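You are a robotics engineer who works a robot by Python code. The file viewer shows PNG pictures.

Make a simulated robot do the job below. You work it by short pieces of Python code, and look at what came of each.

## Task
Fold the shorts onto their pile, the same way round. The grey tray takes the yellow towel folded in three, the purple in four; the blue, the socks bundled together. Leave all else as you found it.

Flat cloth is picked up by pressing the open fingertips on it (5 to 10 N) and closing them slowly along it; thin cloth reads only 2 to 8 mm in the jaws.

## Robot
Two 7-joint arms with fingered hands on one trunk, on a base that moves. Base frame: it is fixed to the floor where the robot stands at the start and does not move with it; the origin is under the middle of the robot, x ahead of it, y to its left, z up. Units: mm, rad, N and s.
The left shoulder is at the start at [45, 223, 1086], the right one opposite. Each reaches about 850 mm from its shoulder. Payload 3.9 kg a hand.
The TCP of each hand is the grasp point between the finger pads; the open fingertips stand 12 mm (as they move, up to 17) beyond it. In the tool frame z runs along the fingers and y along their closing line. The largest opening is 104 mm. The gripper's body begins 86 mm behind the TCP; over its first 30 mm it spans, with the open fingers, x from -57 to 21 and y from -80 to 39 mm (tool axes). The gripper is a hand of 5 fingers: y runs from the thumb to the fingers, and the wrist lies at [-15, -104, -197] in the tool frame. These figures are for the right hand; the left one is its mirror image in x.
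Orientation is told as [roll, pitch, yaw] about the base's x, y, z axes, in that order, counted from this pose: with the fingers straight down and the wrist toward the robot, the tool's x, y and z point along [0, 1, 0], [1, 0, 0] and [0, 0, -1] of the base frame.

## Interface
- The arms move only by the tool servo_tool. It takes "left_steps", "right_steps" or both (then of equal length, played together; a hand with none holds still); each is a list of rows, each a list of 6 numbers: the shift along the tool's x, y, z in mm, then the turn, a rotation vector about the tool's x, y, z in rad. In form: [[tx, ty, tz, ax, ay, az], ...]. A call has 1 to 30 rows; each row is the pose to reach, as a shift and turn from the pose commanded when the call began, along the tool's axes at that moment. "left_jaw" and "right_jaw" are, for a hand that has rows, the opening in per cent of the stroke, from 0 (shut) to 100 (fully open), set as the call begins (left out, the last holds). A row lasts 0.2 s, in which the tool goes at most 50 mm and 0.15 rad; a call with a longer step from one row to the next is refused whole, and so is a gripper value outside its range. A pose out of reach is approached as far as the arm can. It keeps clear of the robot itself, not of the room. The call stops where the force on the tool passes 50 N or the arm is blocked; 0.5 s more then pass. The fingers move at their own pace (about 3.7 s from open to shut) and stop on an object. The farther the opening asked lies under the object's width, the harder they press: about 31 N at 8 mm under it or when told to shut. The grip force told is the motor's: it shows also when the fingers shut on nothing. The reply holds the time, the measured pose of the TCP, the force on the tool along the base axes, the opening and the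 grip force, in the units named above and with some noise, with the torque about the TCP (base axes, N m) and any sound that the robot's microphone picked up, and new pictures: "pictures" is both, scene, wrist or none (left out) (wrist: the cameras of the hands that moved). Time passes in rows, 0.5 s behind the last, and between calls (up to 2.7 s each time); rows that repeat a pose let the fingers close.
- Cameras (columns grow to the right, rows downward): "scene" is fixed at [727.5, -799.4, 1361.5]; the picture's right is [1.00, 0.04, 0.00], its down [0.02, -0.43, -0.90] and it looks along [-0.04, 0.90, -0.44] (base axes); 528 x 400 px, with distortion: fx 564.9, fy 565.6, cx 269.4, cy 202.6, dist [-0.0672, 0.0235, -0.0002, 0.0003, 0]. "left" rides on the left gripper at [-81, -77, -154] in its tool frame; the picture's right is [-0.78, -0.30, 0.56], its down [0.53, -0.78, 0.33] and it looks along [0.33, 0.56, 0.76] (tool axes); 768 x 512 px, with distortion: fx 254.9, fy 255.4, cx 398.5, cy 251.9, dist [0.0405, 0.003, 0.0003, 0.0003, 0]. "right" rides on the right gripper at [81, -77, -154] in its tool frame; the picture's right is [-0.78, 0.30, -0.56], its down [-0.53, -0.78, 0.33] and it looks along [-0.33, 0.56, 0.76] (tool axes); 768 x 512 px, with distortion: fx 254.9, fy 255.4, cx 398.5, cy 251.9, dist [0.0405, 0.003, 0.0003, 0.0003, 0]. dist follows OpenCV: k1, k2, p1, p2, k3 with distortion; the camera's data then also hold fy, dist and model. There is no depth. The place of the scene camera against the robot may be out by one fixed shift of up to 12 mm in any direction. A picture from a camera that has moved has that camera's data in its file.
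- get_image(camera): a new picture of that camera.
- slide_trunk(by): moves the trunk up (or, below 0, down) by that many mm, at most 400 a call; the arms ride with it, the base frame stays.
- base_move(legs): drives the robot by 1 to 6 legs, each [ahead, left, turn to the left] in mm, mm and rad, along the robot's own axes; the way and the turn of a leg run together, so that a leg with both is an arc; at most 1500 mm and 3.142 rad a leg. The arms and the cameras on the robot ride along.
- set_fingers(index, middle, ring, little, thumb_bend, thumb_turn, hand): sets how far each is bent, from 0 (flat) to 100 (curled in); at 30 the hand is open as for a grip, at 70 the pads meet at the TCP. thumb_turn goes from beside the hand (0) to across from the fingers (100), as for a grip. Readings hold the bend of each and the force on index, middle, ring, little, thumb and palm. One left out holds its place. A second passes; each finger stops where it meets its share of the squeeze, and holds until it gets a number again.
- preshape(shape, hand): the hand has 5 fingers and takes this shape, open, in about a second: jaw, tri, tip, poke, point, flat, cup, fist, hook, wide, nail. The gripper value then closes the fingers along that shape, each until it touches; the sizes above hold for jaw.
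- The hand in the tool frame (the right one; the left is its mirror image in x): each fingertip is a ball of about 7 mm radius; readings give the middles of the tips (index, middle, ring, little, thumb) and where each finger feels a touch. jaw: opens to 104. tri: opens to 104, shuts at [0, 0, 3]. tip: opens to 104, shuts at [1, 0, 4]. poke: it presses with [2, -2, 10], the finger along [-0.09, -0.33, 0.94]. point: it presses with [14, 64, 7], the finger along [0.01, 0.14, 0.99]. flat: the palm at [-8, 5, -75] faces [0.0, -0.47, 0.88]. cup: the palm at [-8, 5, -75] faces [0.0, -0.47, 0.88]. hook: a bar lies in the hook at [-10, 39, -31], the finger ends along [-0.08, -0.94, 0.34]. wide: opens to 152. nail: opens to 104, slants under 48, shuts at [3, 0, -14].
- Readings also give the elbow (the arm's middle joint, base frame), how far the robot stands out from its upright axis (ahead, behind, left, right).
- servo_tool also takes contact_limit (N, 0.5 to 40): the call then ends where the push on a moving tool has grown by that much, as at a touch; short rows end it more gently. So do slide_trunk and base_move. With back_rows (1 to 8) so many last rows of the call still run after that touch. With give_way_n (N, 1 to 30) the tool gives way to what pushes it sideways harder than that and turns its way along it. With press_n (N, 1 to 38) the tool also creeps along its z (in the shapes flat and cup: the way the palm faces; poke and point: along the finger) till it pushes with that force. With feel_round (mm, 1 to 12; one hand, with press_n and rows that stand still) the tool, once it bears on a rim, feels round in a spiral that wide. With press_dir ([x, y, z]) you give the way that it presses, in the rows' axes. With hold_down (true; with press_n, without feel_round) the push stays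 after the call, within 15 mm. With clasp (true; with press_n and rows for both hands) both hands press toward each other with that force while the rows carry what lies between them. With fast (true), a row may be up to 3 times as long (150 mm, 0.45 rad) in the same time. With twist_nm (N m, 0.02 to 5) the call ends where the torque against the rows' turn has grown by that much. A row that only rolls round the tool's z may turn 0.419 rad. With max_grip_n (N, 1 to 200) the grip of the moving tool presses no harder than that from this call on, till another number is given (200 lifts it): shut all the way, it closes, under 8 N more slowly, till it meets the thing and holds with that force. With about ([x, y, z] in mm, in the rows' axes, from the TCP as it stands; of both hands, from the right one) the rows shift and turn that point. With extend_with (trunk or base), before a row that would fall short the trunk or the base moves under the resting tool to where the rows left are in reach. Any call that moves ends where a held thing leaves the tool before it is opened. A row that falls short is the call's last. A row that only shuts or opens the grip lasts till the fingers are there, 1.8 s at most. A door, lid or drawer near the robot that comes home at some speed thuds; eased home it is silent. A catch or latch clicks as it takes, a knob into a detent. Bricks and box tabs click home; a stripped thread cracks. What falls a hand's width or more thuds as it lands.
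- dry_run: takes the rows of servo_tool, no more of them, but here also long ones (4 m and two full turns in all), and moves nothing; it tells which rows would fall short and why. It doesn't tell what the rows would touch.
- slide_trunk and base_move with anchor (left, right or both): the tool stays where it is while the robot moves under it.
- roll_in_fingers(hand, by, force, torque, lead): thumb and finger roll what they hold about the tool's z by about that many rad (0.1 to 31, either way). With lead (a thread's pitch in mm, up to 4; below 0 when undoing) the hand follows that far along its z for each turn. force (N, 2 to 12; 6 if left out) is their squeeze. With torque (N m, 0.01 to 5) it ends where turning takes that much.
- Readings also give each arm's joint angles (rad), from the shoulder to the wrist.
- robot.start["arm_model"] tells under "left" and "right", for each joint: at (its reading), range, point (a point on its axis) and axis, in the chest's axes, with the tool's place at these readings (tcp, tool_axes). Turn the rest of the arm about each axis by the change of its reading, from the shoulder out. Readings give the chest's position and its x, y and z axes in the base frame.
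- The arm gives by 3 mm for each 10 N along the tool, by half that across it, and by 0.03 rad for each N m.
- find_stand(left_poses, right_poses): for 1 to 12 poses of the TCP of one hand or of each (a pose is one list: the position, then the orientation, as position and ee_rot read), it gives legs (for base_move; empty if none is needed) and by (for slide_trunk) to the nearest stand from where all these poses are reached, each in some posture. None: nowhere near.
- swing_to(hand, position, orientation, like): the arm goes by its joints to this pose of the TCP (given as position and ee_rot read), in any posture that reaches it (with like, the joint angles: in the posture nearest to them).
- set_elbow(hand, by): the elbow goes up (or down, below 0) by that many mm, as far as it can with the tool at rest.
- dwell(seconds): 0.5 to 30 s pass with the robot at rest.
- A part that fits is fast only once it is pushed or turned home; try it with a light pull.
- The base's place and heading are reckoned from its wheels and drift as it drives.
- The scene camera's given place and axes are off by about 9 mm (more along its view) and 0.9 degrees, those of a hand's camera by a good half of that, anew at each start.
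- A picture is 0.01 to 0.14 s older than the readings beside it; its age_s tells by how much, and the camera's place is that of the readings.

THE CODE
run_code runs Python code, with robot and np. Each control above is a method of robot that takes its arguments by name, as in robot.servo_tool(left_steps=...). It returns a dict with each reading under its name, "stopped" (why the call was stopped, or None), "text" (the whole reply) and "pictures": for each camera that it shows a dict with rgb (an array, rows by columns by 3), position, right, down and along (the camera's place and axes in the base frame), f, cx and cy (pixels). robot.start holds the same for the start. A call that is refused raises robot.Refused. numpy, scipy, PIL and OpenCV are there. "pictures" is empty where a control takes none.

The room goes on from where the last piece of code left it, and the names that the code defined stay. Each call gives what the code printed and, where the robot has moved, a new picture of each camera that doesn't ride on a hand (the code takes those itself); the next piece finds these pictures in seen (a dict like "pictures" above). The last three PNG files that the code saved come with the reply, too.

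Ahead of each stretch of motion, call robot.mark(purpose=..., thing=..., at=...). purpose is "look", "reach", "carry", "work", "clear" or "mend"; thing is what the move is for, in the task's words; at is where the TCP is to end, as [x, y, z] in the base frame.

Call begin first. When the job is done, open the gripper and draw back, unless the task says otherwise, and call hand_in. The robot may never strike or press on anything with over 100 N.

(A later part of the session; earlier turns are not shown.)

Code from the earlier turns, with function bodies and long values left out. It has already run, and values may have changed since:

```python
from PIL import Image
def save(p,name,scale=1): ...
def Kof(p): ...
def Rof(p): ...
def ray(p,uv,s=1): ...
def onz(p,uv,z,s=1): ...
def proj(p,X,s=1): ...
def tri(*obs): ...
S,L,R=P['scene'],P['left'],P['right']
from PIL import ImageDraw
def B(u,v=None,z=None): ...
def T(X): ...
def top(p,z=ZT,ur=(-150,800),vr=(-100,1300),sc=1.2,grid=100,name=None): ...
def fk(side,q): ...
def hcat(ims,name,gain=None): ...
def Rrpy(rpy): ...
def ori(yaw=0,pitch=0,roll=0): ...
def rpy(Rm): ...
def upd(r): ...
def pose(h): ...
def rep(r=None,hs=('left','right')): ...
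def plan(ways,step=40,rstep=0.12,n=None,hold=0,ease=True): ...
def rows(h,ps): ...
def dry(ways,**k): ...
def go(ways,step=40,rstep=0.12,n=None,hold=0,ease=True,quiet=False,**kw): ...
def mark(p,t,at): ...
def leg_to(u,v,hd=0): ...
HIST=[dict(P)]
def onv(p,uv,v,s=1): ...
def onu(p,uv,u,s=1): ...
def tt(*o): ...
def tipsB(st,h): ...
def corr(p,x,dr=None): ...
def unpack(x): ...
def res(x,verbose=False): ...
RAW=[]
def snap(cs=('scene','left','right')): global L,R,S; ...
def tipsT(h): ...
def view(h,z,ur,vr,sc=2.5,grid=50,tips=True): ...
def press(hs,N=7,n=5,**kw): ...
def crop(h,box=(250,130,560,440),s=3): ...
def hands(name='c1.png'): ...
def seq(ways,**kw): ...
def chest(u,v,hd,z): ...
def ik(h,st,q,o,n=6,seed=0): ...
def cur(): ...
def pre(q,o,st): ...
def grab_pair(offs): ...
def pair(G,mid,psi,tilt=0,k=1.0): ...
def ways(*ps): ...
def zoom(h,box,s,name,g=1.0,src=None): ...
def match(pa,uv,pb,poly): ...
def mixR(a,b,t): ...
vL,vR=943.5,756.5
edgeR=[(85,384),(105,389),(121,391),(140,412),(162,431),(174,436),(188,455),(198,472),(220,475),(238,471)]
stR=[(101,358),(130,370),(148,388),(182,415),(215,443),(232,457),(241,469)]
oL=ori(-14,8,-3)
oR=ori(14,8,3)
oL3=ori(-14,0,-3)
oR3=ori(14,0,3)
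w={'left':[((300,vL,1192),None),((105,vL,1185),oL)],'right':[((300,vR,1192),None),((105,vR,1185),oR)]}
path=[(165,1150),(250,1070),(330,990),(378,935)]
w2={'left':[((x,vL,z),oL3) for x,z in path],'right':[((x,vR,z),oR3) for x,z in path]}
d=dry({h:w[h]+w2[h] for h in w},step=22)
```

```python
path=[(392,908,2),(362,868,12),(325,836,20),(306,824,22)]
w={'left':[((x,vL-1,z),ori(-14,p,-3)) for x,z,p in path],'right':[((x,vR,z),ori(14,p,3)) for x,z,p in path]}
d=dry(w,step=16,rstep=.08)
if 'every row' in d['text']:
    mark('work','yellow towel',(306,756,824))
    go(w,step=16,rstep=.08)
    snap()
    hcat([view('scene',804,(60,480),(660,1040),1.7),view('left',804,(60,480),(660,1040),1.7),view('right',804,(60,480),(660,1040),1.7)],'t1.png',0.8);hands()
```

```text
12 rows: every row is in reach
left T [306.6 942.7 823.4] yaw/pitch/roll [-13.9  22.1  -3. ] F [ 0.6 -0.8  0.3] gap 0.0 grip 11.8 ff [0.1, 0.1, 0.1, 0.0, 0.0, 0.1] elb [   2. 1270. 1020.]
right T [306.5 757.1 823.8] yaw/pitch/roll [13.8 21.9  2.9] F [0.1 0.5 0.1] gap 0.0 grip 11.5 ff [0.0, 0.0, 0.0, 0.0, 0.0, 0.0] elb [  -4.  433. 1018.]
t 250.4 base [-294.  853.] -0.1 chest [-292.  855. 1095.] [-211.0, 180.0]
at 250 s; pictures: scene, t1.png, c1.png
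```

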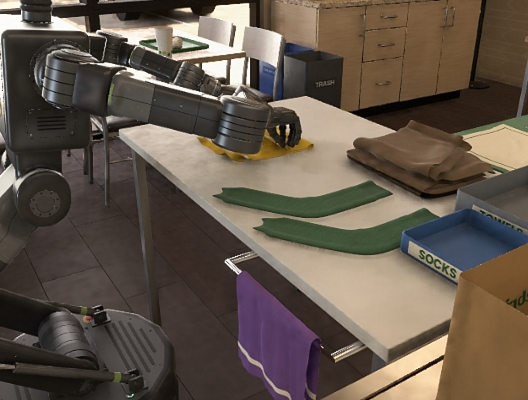

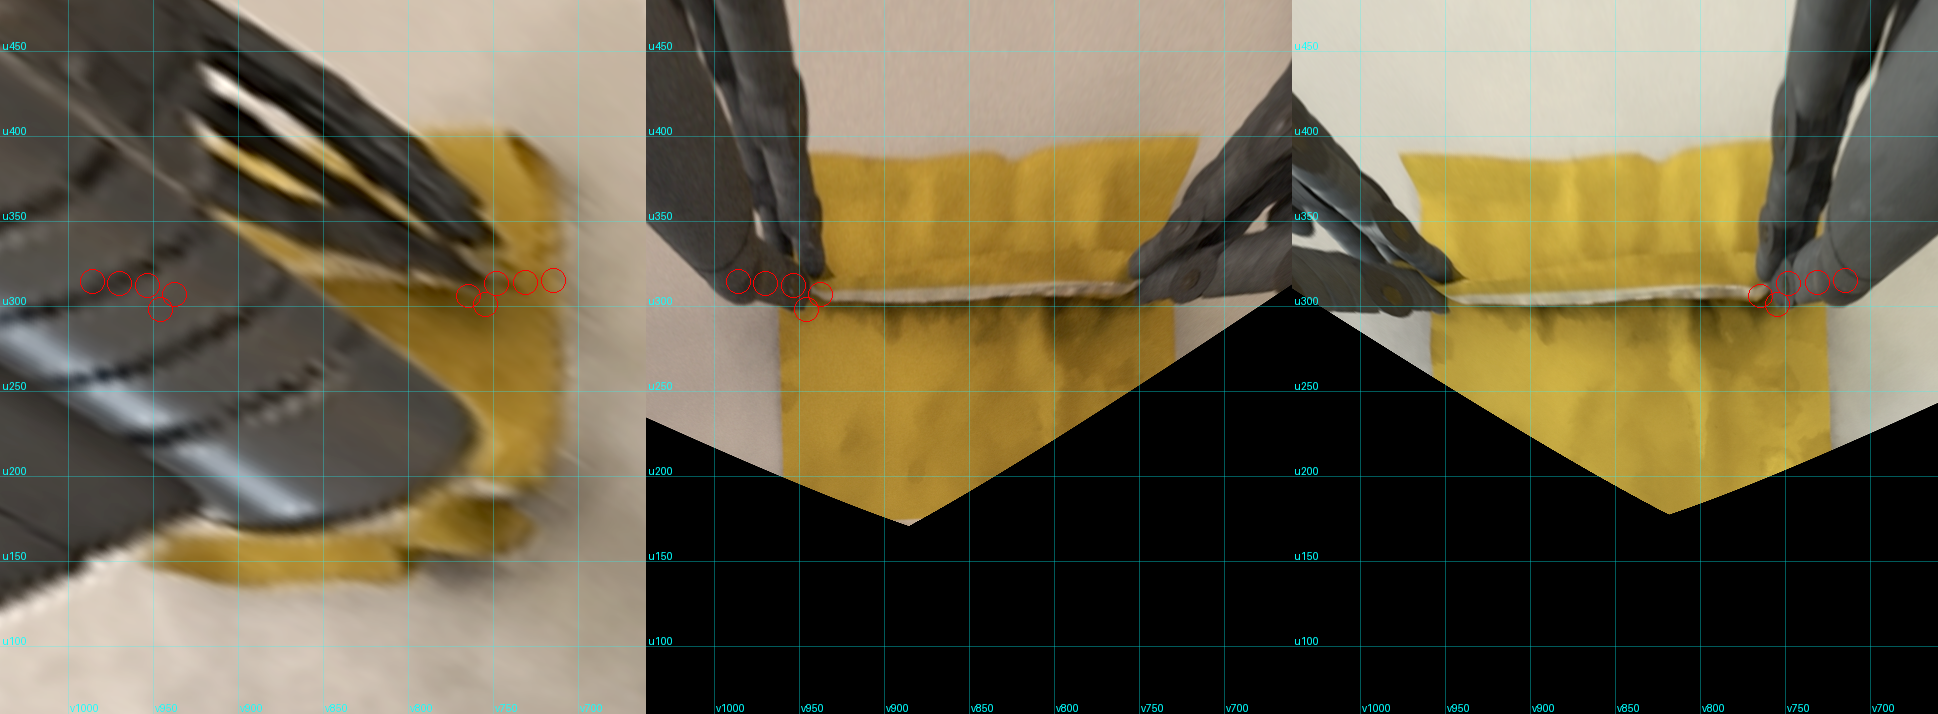

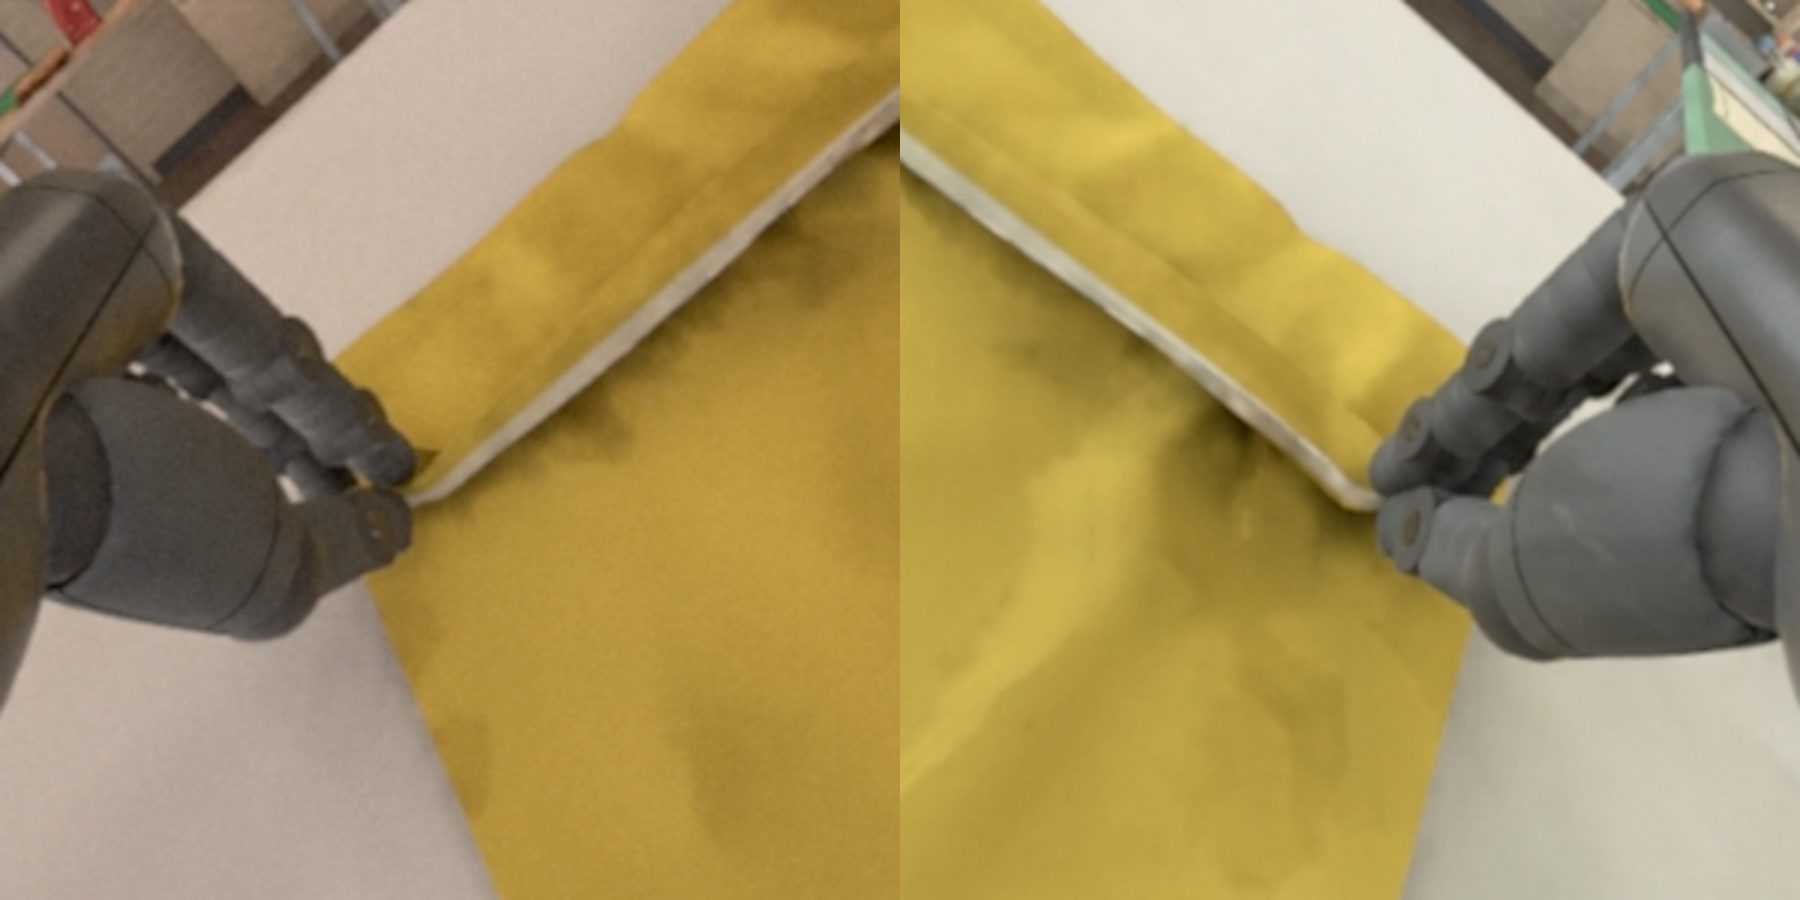

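```python
mark('clear','yellow towel',(235,756,822))
r=seq({'left':[((307,942,823),ori(-14,14,-2),3),((300,941,821),ori(-10,4,0),4),((238,940,820),ori(-10,3,0),7)],
       'right':[((307,758,823),ori(14,14,2),3),((300,759,821),ori(10,4,0),4),((238,758,820),ori(10,3,0),7)]},left_jaw=30,right_jaw=30)
snap()
hcat([view('scene',804,(60,480),(660,1040),1.7),view('left',804,(60,480),(660,1040),1.7),view('right',804,(60,480),(660,1040),1.7)],'t1.png',0.8);hcat([Image.fromarray(L['rgb']),Image.fromarray(R['rgb'])],'c1.png',0.8)
```

```text
left T [238.  940.2 820.3] yaw/pitch/roll [-9.9  2.9 -0.2] F [ 0.2 -0.   0.4] gap 31.3 grip 0.0 ff [0.0, 0.1, 0.0, 0.0, 0.1, 0.1] elb [  20. 1256. 1061.]
right T [237.7 757.6 819.9] yaw/pitch/roll [10.3  3.2  0.1] F [-0.   0.1  0.1] gap 31.7 grip 0.0 ff [0.0, 0.0, 0.0, 0.0, 0.0, 0.1] elb [  12.  444. 1052.]
t 253.9 base [-294.  853.] -0.1 chest [-292.  855. 1095.] [-211.0, 180.0]
at 254 s; pictures: scene, t1.png, c1.png
```

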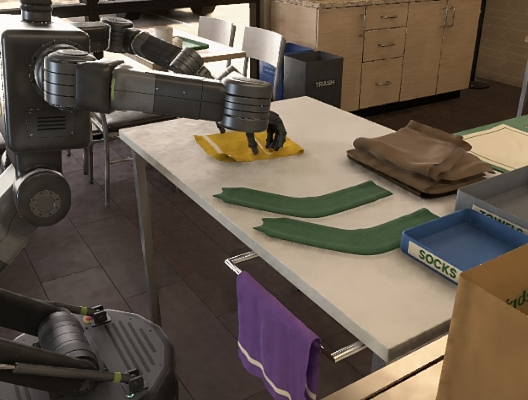

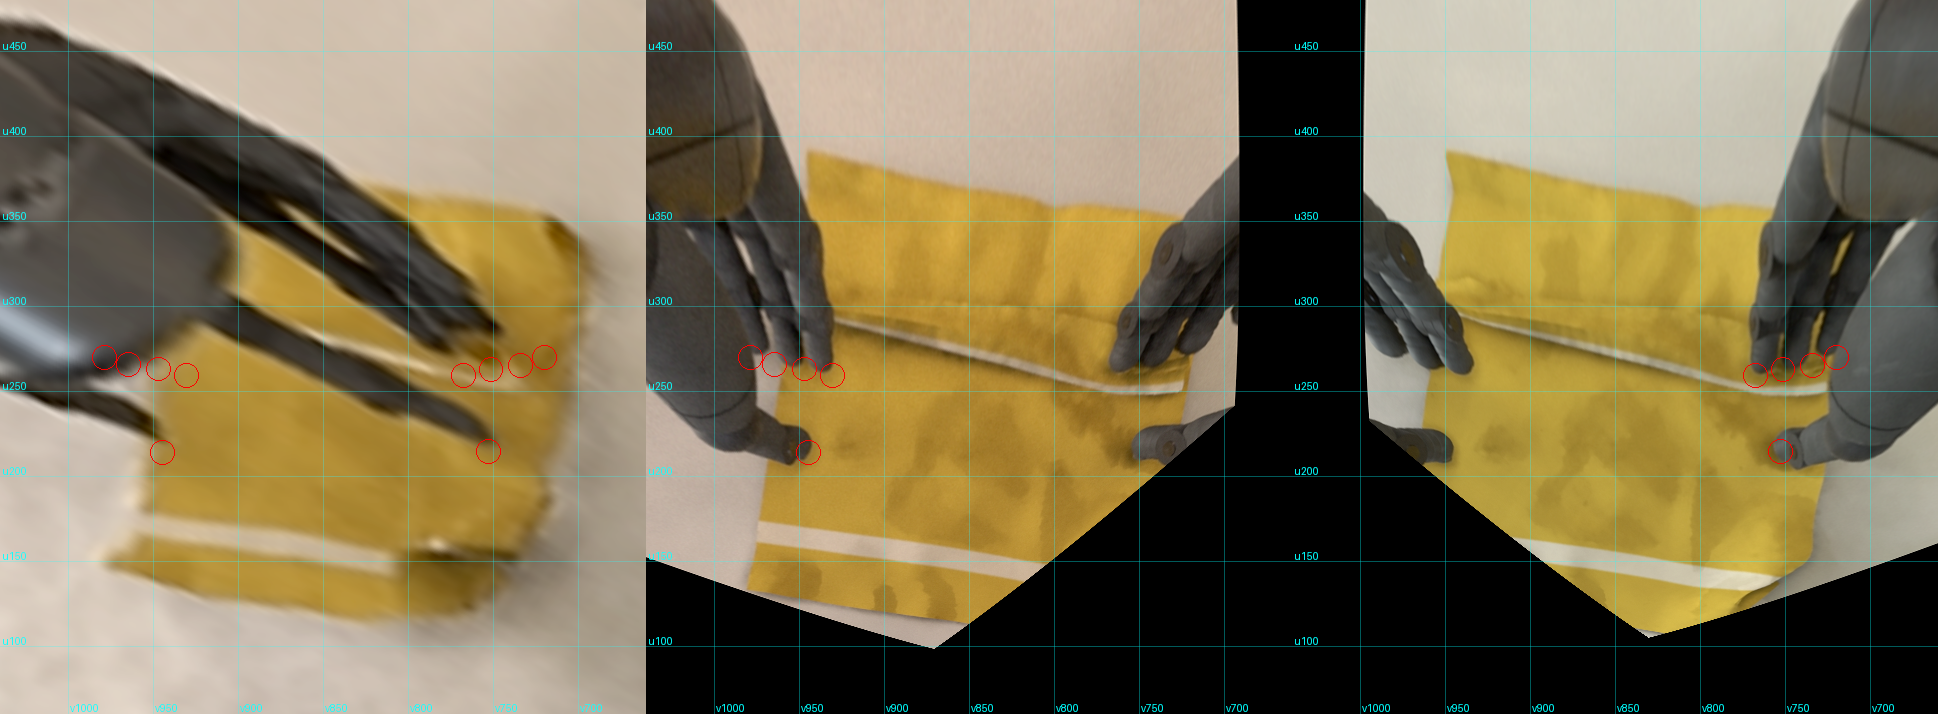

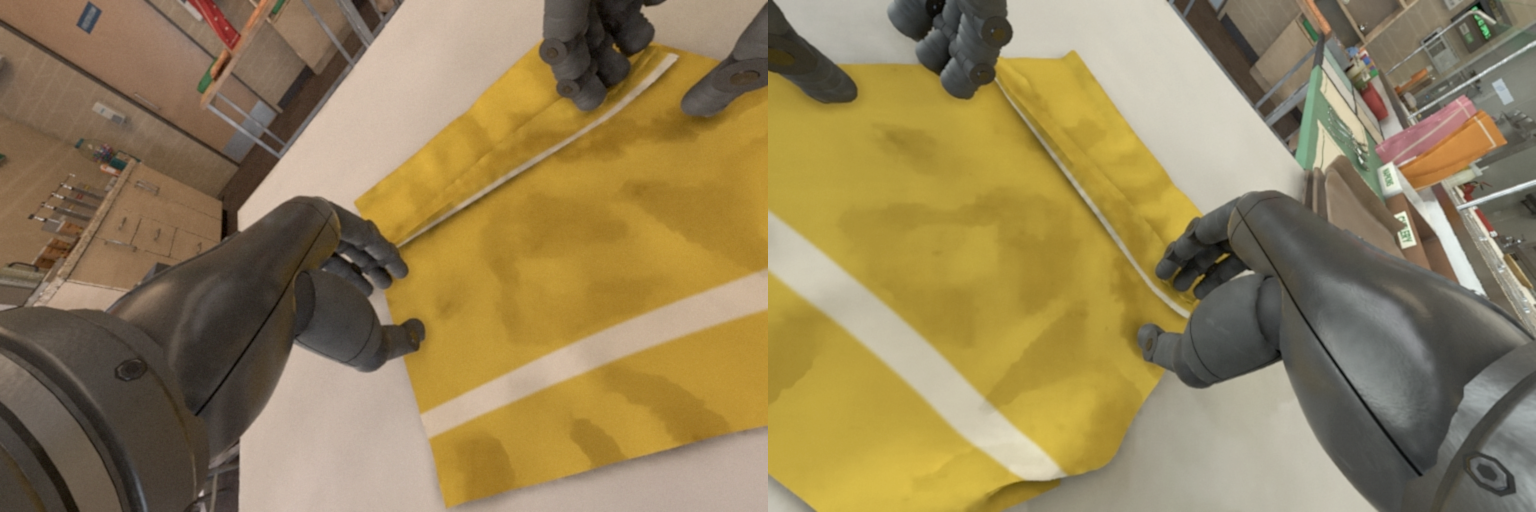

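```python
for i,(raw,s_) in enumerate(RAW):
    print(i,s_['time_s'],T(s_['left_position']).round(),T(s_['right_position']).round())
```

```text
0 5.7 [ 188. 1124. 1012.] [ 228.  695. 1012.]
1 9.4 [ 323. 1067. 1011.] [ 369.  639. 1011.]
2 12.9 [ 490. 1100.  840.] [613. 682. 840.]
3 20.4 [ 489. 1100.  814.] [612. 683. 813.]
4 23.6 [ 424. 1100.  896.] [430. 680. 995.]
5 26.0 [ 230. 1104.  897.] [238. 683. 996.]
6 32.7 [ 199. 1108.  839.] [ 67. 690. 839.]
7 36.4 [ 116. 1100.  826.] [-13. 696. 827.]
8 45.6 [ 312. 1085.  921.] [164. 912. 930.]
9 48.0 [ 296. 1099.  835.] [ 174. 1100.  836.]
10 55.9 [ 296. 1099.  815.] [ 175. 1100.  814.]
11 58.3 [ 297. 1016.  921.] [ 173. 1016.  922.]
12 62.1 [295. 715. 845.] [173. 715. 844.]
13 66.1 [295. 624. 835.] [174. 620. 834.]
14 72.8 [293. 853. 904.] [105. 865. 904.]
15 83.9 [288. 850. 818.] [108. 866. 817.]
16 89.4 [ 265.  761. 1068.] [ 139.  637. 1068.]
17 94.2 [ 457.  576. 1068.] [ 404.  408. 1067.]
18 101.3 [611. 570. 998.] [599. 394. 993.]
19 104.8 [453. 570. 862.] [442. 393. 856.]
20 108.6 [345. 572. 904.] [332. 392. 904.]
21 111.2 [338. 547. 961.] [426. 334. 980.]
22 113.4 [128. 327. 961.] [111.  96. 981.]
23 117.0 [128. 326. 961.] [-41. 136. 828.]
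24 122.6 [128. 326. 961.] [-27. 134. 802.]
25 127.1 [ 135.  451. 1050.] [  93.  145. 1269.]
26 127.1 [ 135.  451. 1050.] [  93.  145. 1269.]
27 127.1 [ 135.  451. 1050.] [  93.  145. 1269.]
28 146.3 [ 227.  950. 1135.] [ 212.  770. 1270.]
29 158.0 [ 227.  949. 1135.] [ 213.  769. 1270.]
30 161.4 [ 239.  796. 1107.] [ 213.  768. 1270.]
31 163.7 [ 238.  800. 1106.] [ 213.  768. 1270.]
32 170.5 [ 234.  930. 1235.] [ 235.  771. 1236.]
33 170.5 [ 234.  930. 1235.] [ 235.  771. 1236.]
34 179.0 [ 311.  936. 1205.] [ 310.  767. 1204.]
35 185.5 [129. 942. 946.] [129. 765. 946.]
36 188.7 [266. 948. 824.] [266. 769. 823.]
37 192.6 [330. 952. 865.] [258. 673. 865.]
38 193.8 [330. 952. 865.] [258. 673. 865.]
39 197.4 [384. 940. 835.] [407. 749. 836.]
40 203.8 [382. 935. 813.] [413. 755. 814.]
41 207.3 [ 386.  944. 1182.] [ 386.  757. 1181.]
42 215.9 [145. 943. 924.] [145. 756. 925.]
43 222.1 [ 78. 944. 950.] [ 79. 756. 950.]
44 235.8 [ 440.  944. 1174.] [ 440.  757. 1175.]
45 247.3 [377. 942. 935.] [376. 757. 934.]
46 250.4 [307. 943. 823.] [307. 757. 824.]
47 253.9 [238. 940. 820.] [238. 758. 820.]
at 254 s; pictures: none, as the robot has not moved
```

```python
import inspect
snap()
print(len(HIST), [ (i,list(h.keys()) if isinstance(h,dict) else type(h)) for i,h in enumerate(HIST)][-5:])
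save(S,'s.png',2)
hands()
```

```text
51 [(46, ['scene', 'left', 'right']), (47, ['scene', 'left', 'right']), (48, ['scene', 'left', 'right']), (49, ['scene', 'left', 'right']), (50, ['scene', 'left', 'right'])]
at 254 s; pictures: s.png, c1.png
```

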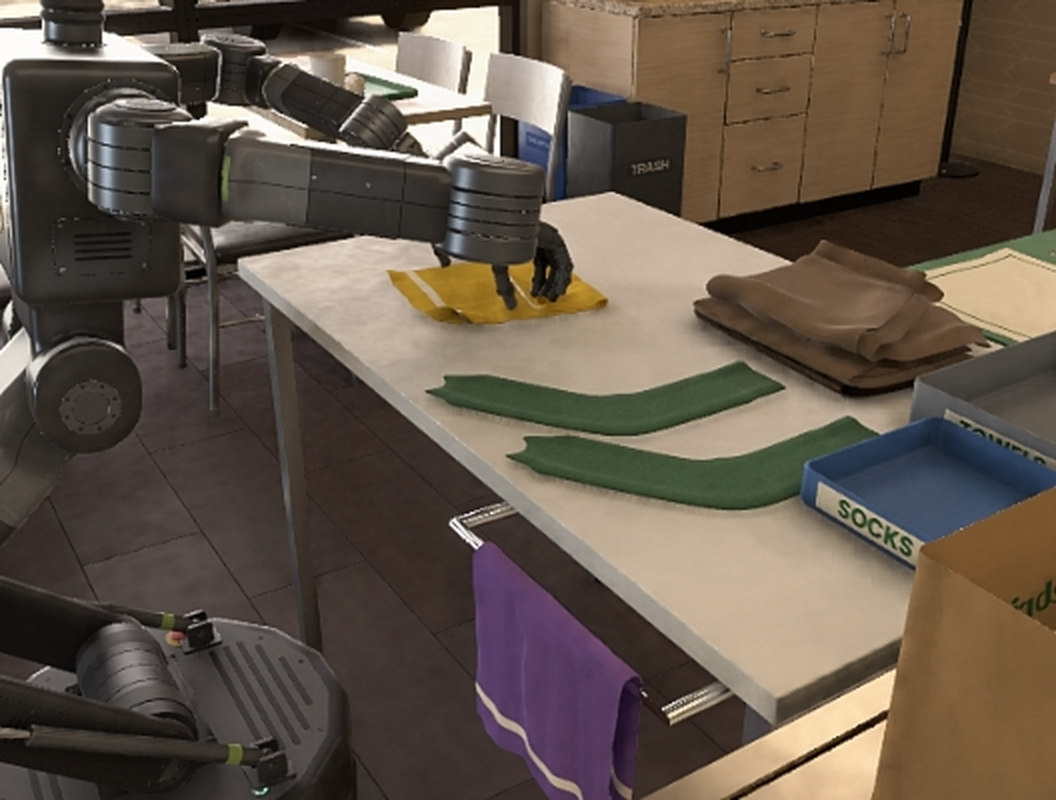

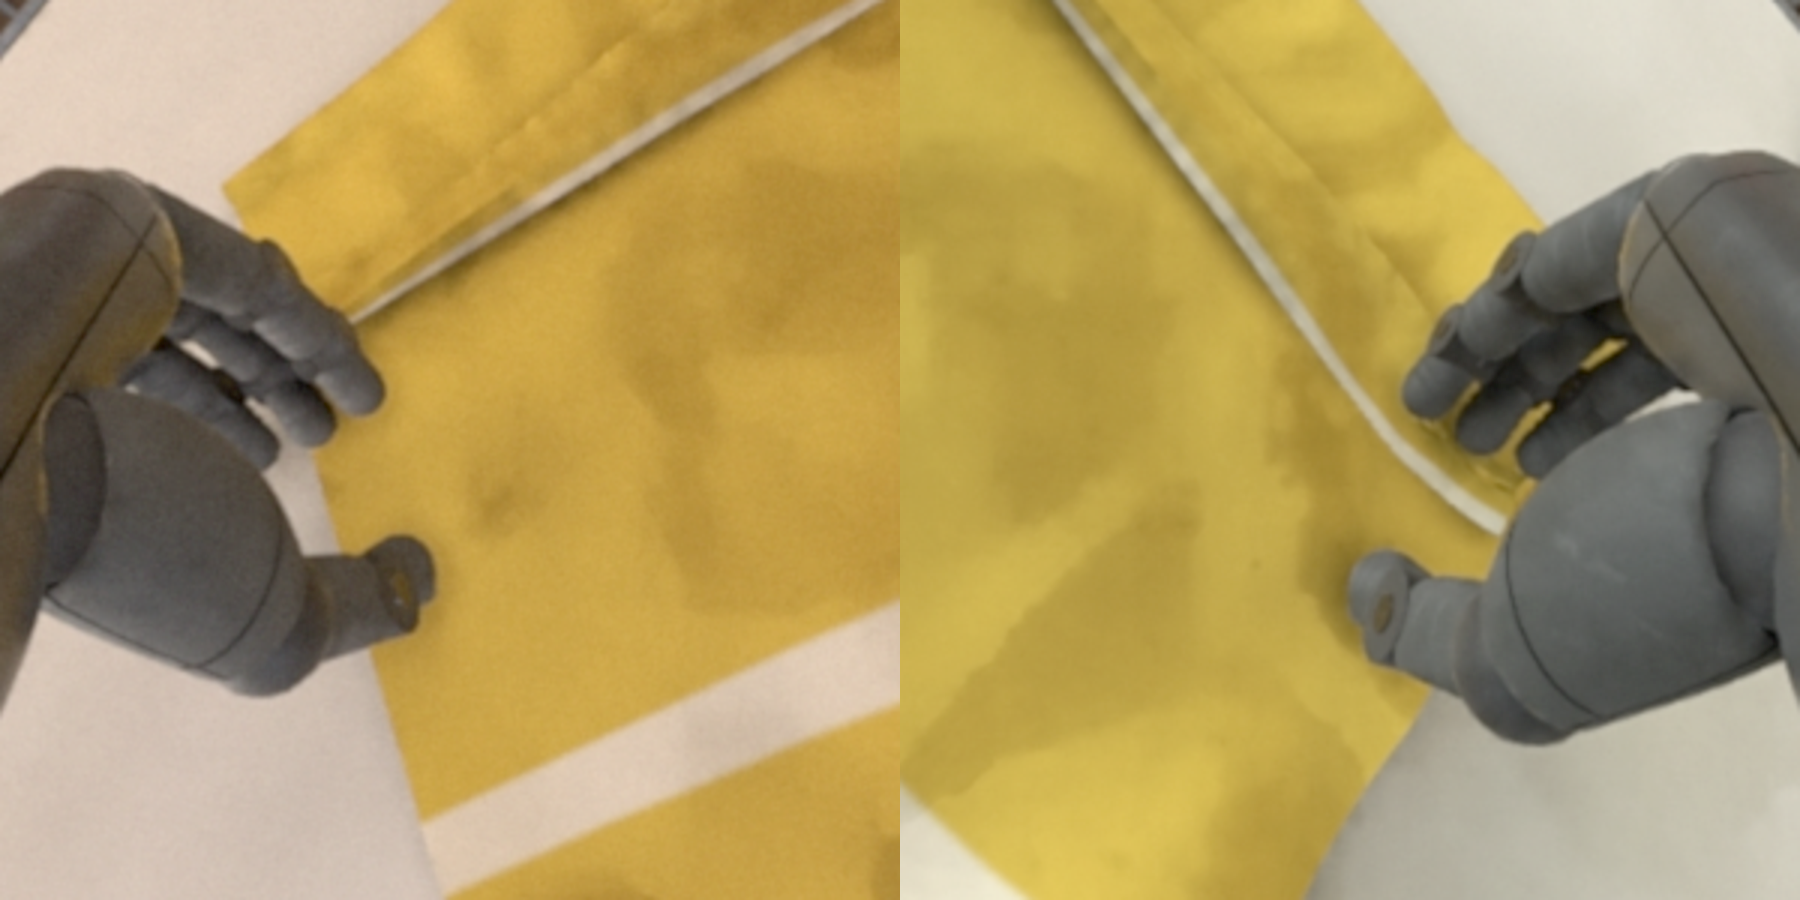

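```python
ims=[]
for i in range(2,34):
    im=Image.fromarray(HIST[i]['right']['rgb']).resize((320,213));ImageDraw.Draw(im).text((5,5),str(i),fill='red');ims.append(im)
o=Image.new('RGB',(320*6,213*6))
for k,im in enumerate(ims): o.paste(im,(320*(k%6),213*(k//6)))
o.save('a.png')
```

```text
at 254 s; pictures: a.png
```

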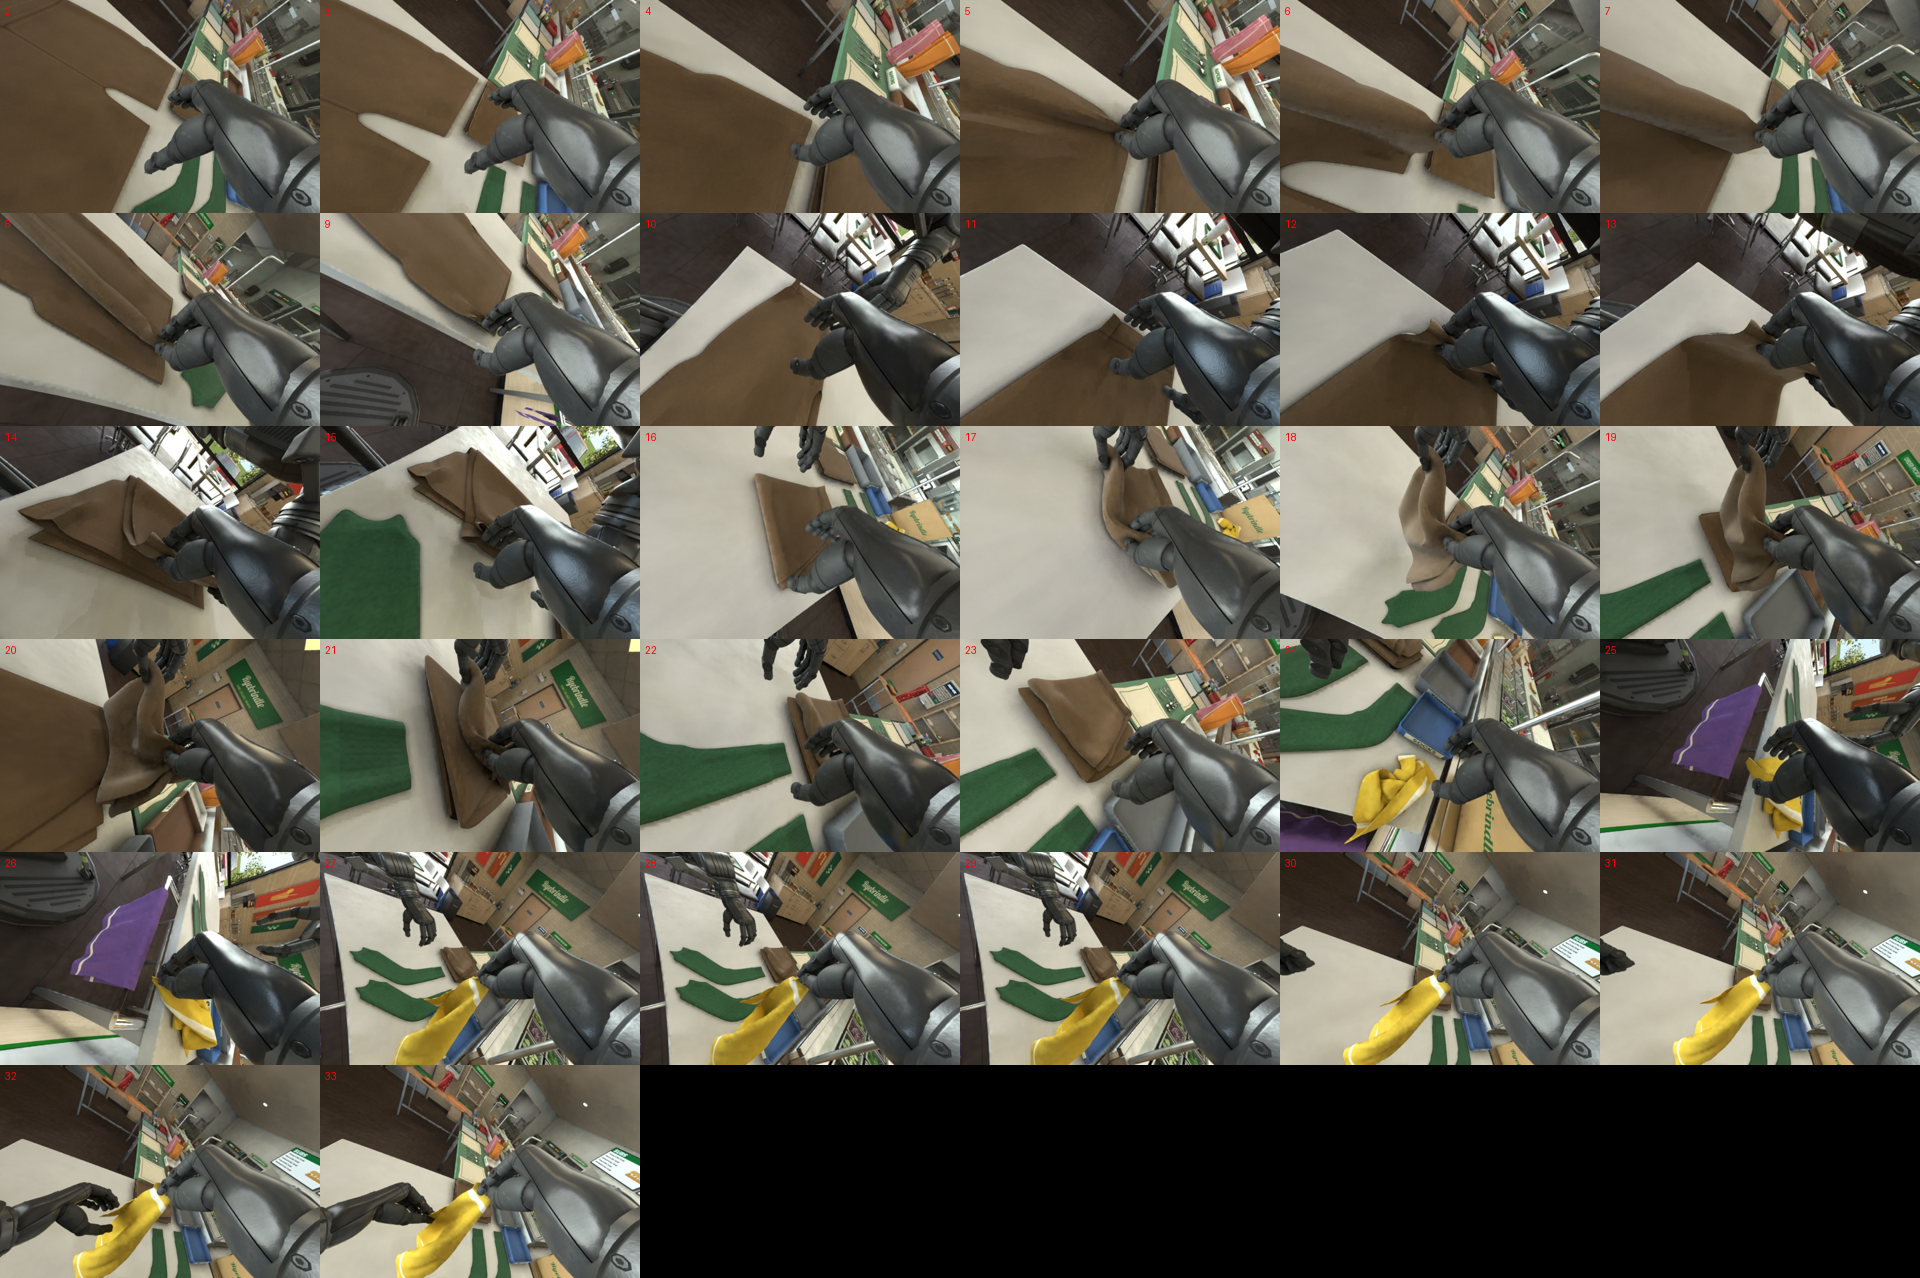

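```python
ims=[top(HIST[i]['right'],z=860,ur=(150,800),vr=(-100,400),sc=1.25,grid=50) for i in (19,23,24)]
hcat(ims,'a.png')
zoom('right',(260,0,560,300),5,'b.png',src=HIST[24],g=0.8)
zoom('right',(330,280,630,512),5,'c.png',src=HIST[19],g=0.8)
```

```text
Traceback (most recent call last):
  File "code78", line 3, in <module>
    zoom('right',(260,0,560,300),5,'b.png',src=HIST[24],g=0.8)
    ~~~~^^^^^^^^^^^^^^^^^^^^^^^^^^^^^^^^^^^^^^^^^^^^^^^^^^^^^^
  File "code39", line 3, in zoom
    im=Image.fromarray((src or P[h])['rgb']).crop(box).resize(((box[2]-box[0])*s,(box[3]-box[1])*s),Image.BICUBIC)
                       ~~~~~~~~~~~~~^^^^^^^
KeyError: 'rgb'
at 254 s; pictures: a.png
```

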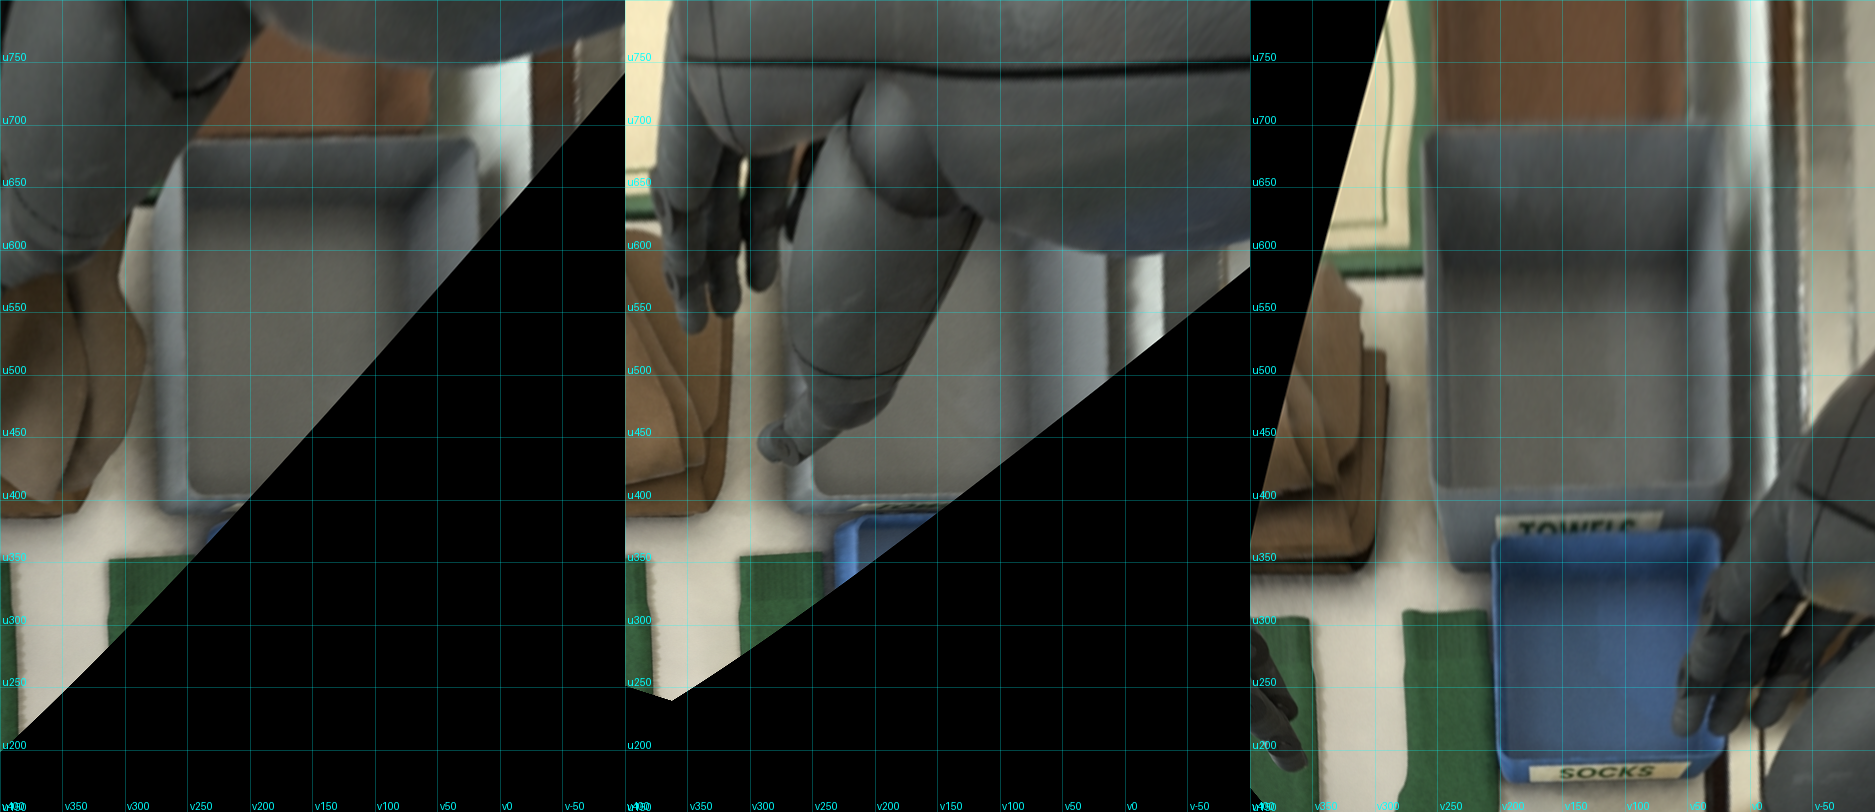

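```python
e=np.array([0.154,0.988]);nn=np.array([0.988,-0.154]);m0=np.array([373,830.])
qL=m0+92*e-16*nn;qR=m0-92*e-16*nn
print(qL,qR)
mark('reach','yellow towel',(*((qL+qR)/2),850))
pl,pr=T(pose('left')[0]),T(pose('right')[0])
W={'left':[((pl[0]-3,pl[1],850),None),((*qL,856),ori(-18,0,0))],'right':[((pr[0]-3,pr[1],850),None),((*qR,856),ori(0,0,0))]}
d=dry(W,step=30)
if 'every row' in d['text']:
    go(W,step=28,left_jaw=35,right_jaw=35)
    snap()
    hcat([view('left',804,(80,450),(680,1020),2.6),view('right',804,(80,450),(680,1020),2.6)],'a.png')
    hands()
```

```text
[371.36 923.36] [343.024 741.568]
8 rows: every row is in reach
left T [370.7 922.3 856. ] yaw/pitch/roll [-18.1  -0.    0. ] F [ 0.3 -0.3  0.3] gap 35.6 grip 0.1 ff [0.0, 0.0, 0.0, 0.1, 0.0, 0.1] elb [  56. 1180. 1079.]
right T [343.1 741.2 856.2] yaw/pitch/roll [ 0.3 -0.1  0.1] F [-0.3 -0.   0. ] gap 35.6 grip 0.2 ff [0.0, 0.0, 0.0, 0.1, 0.1, 0.1] elb [  42.  493. 1076.]
t 256.1 base [-294.  853.] -0.1 chest [-291.  854. 1096.] [-211.0, 180.0]
at 256 s; pictures: scene, a.png, c1.png
```

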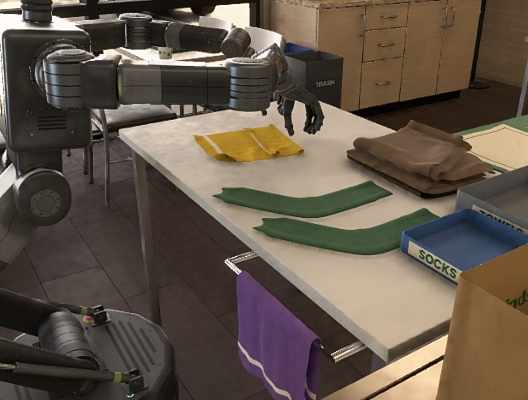

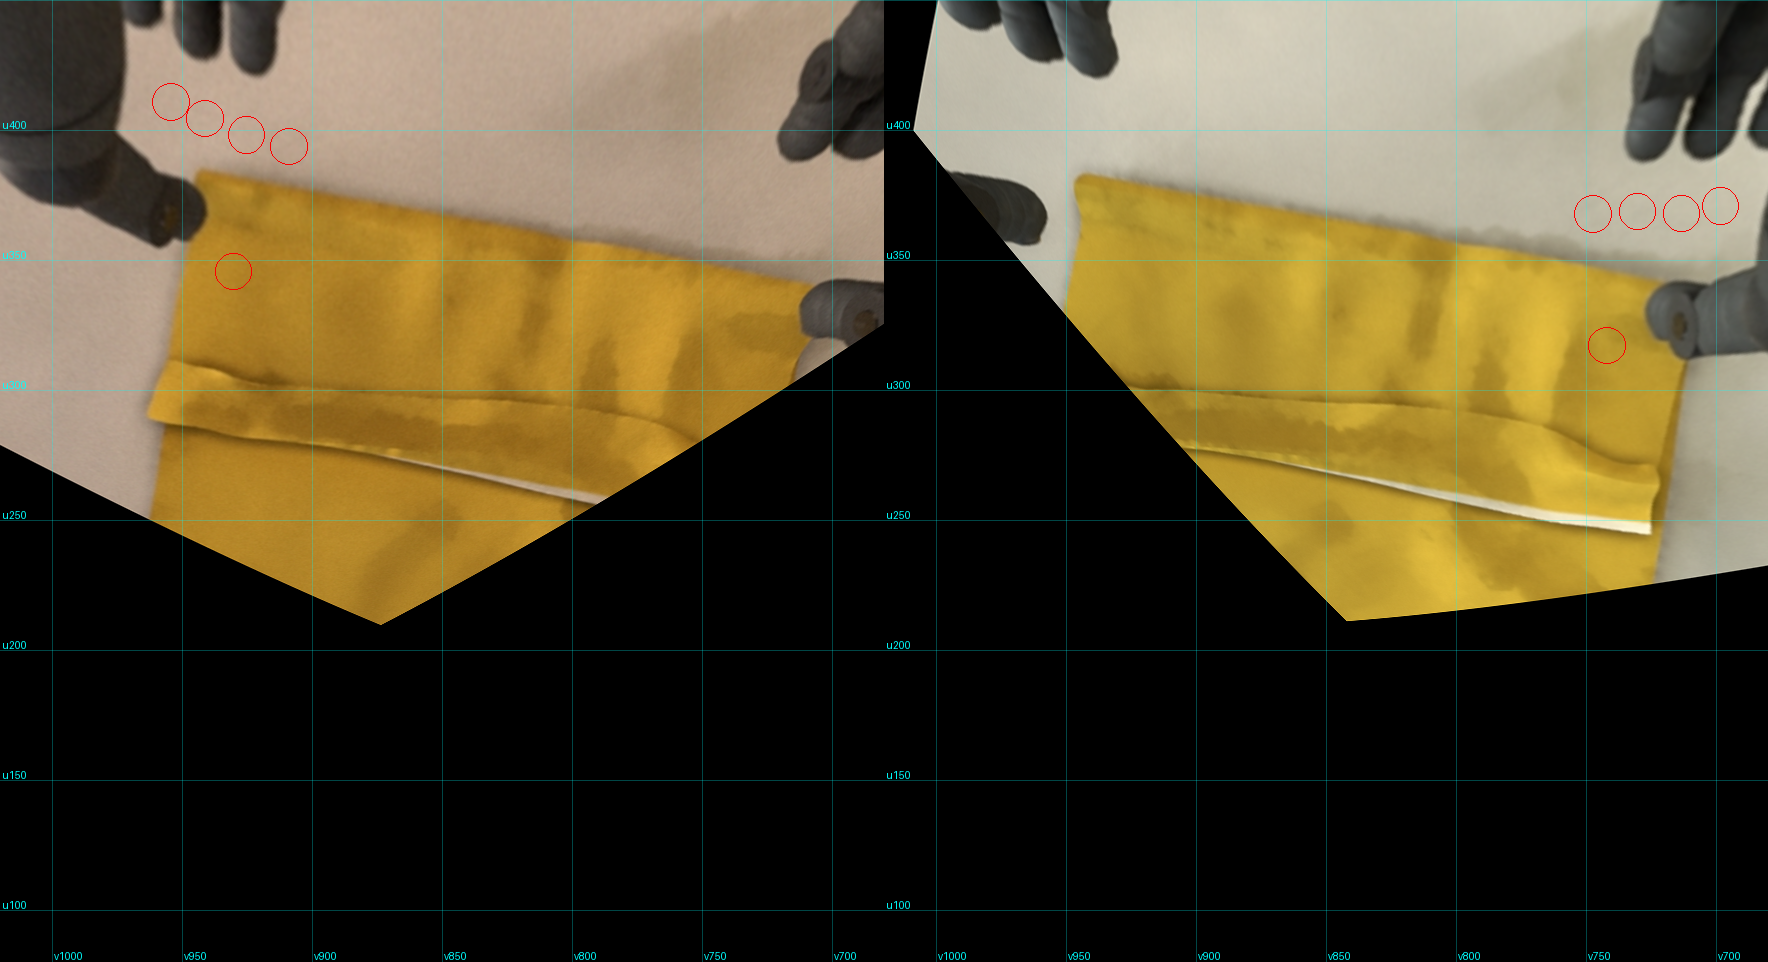

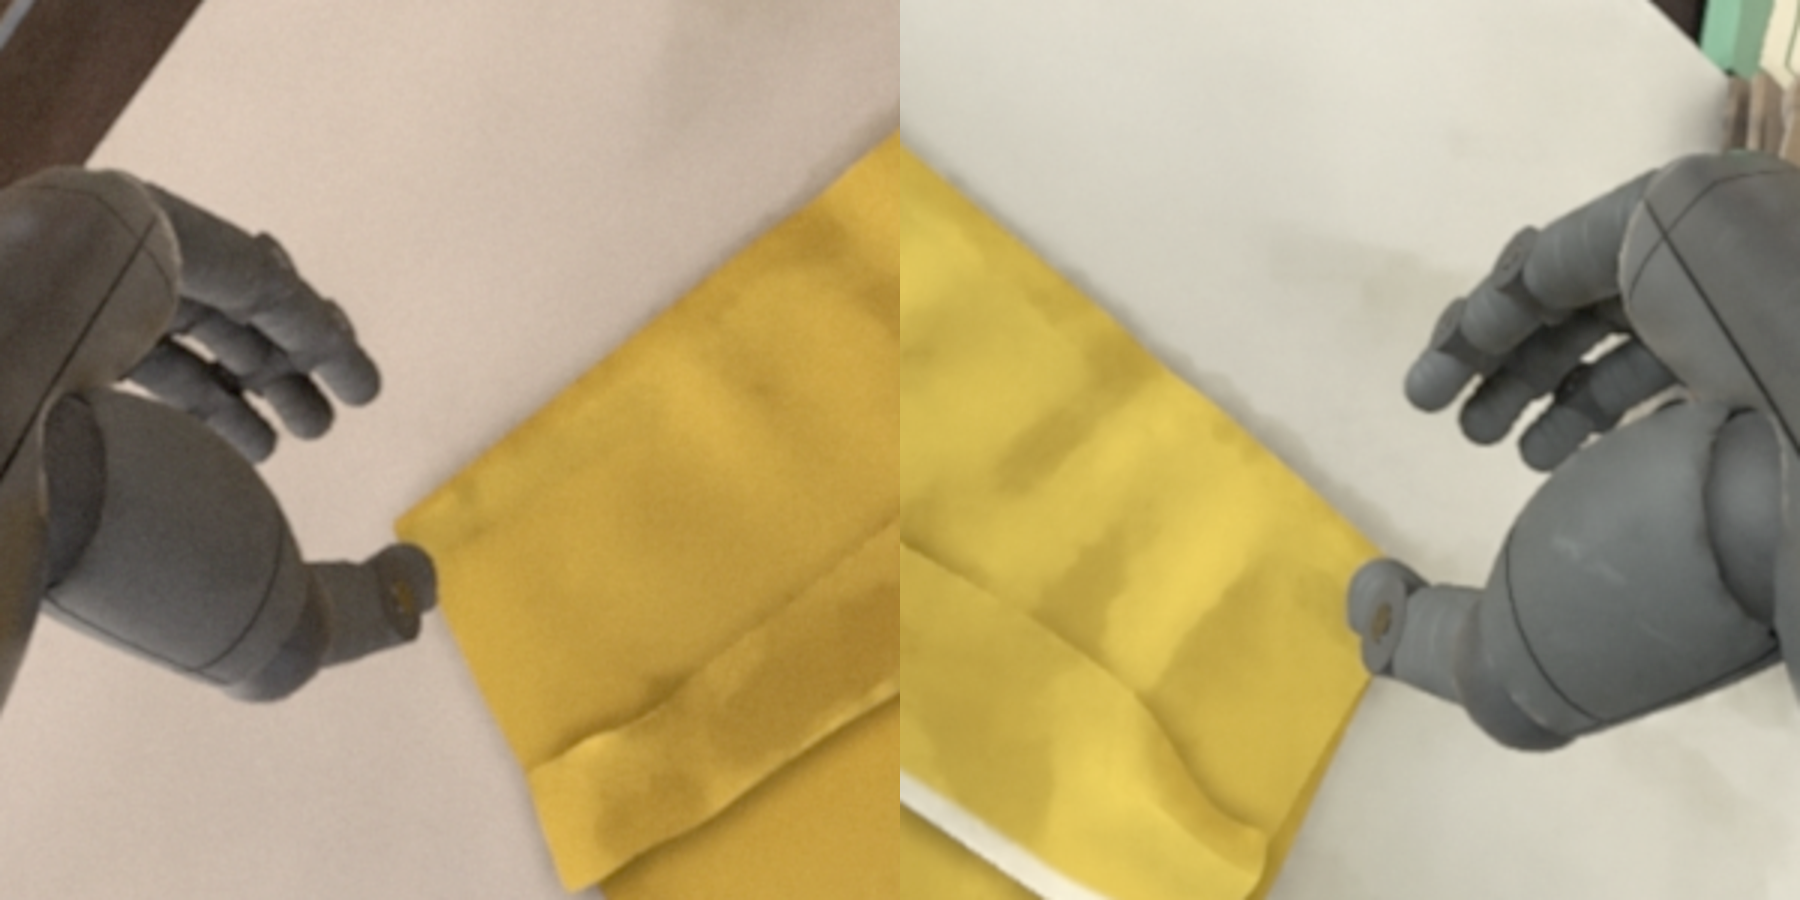

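```python
mark('reach','yellow towel',(348,830,814))
go({'left':[((365,919,821),ori(-21,-1,0))],'right':[((331,740,821),ori(-1,-1,0))]},step=18,quiet=True)
hs=('left','right')
press(hs,6,6)
mark('work','yellow towel',(348,830,814))
press(hs,6,9,left_jaw=0,right_jaw=0,max_grip_n=12)
snap();hands()
zoom('scene',(170,90,350,200),6,'a.png',g=0.8)
```

```text
left T [365.6 919.  812.4] yaw/pitch/roll [-21.1  -0.7   0.1] F [-0.1 -0.   7.2] gap 37.1 grip 0.0 ff [1.5, 0.4, 0.1, 0.1, 0.1, 0.0] elb [  57. 1175. 1054.]
right T [331.7 740.3 812.8] yaw/pitch/roll [-1.3 -0.9  0. ] F [-0.3 -0.6  8.1] gap 36.0 grip 0.1 ff [0.2, 0.0, 0.0, 0.1, 0.0, 0.0] elb [  40.  494. 1052.]
t 259.3 base [-294.  853.] -0.1 chest [-294.  854. 1096.] [-211.0, 180.0]
  > left_touch: [[-9.1, 27.4, 12.0], [6.3, 23.2, 11.7], -, -, -]
left T [366.2 918.9 813.6] yaw/pitch/roll [-21.1  -0.7   0.1] F [0.6 0.  6.4] gap 0.0 grip 12.0 ff [0.0, 0.0, 0.0, 0.0, 0.0, 0.1] elb [  57. 1175. 1054.]
right T [331.2 741.3 813.8] yaw/pitch/roll [-1.3 -0.8  0.1] F [-0.5  1.8  5.2] gap 0.0 grip 11.9 ff [0.1, 0.1, 0.0, 0.0, 0.1, 0.1] elb [  40.  494. 1052.]
t 262.8 base [-294.  853.] -0.1 chest [-293.  855. 1096.] [-211.0, 180.0]
at 263 s; pictures: scene, c1.png, a.png
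```

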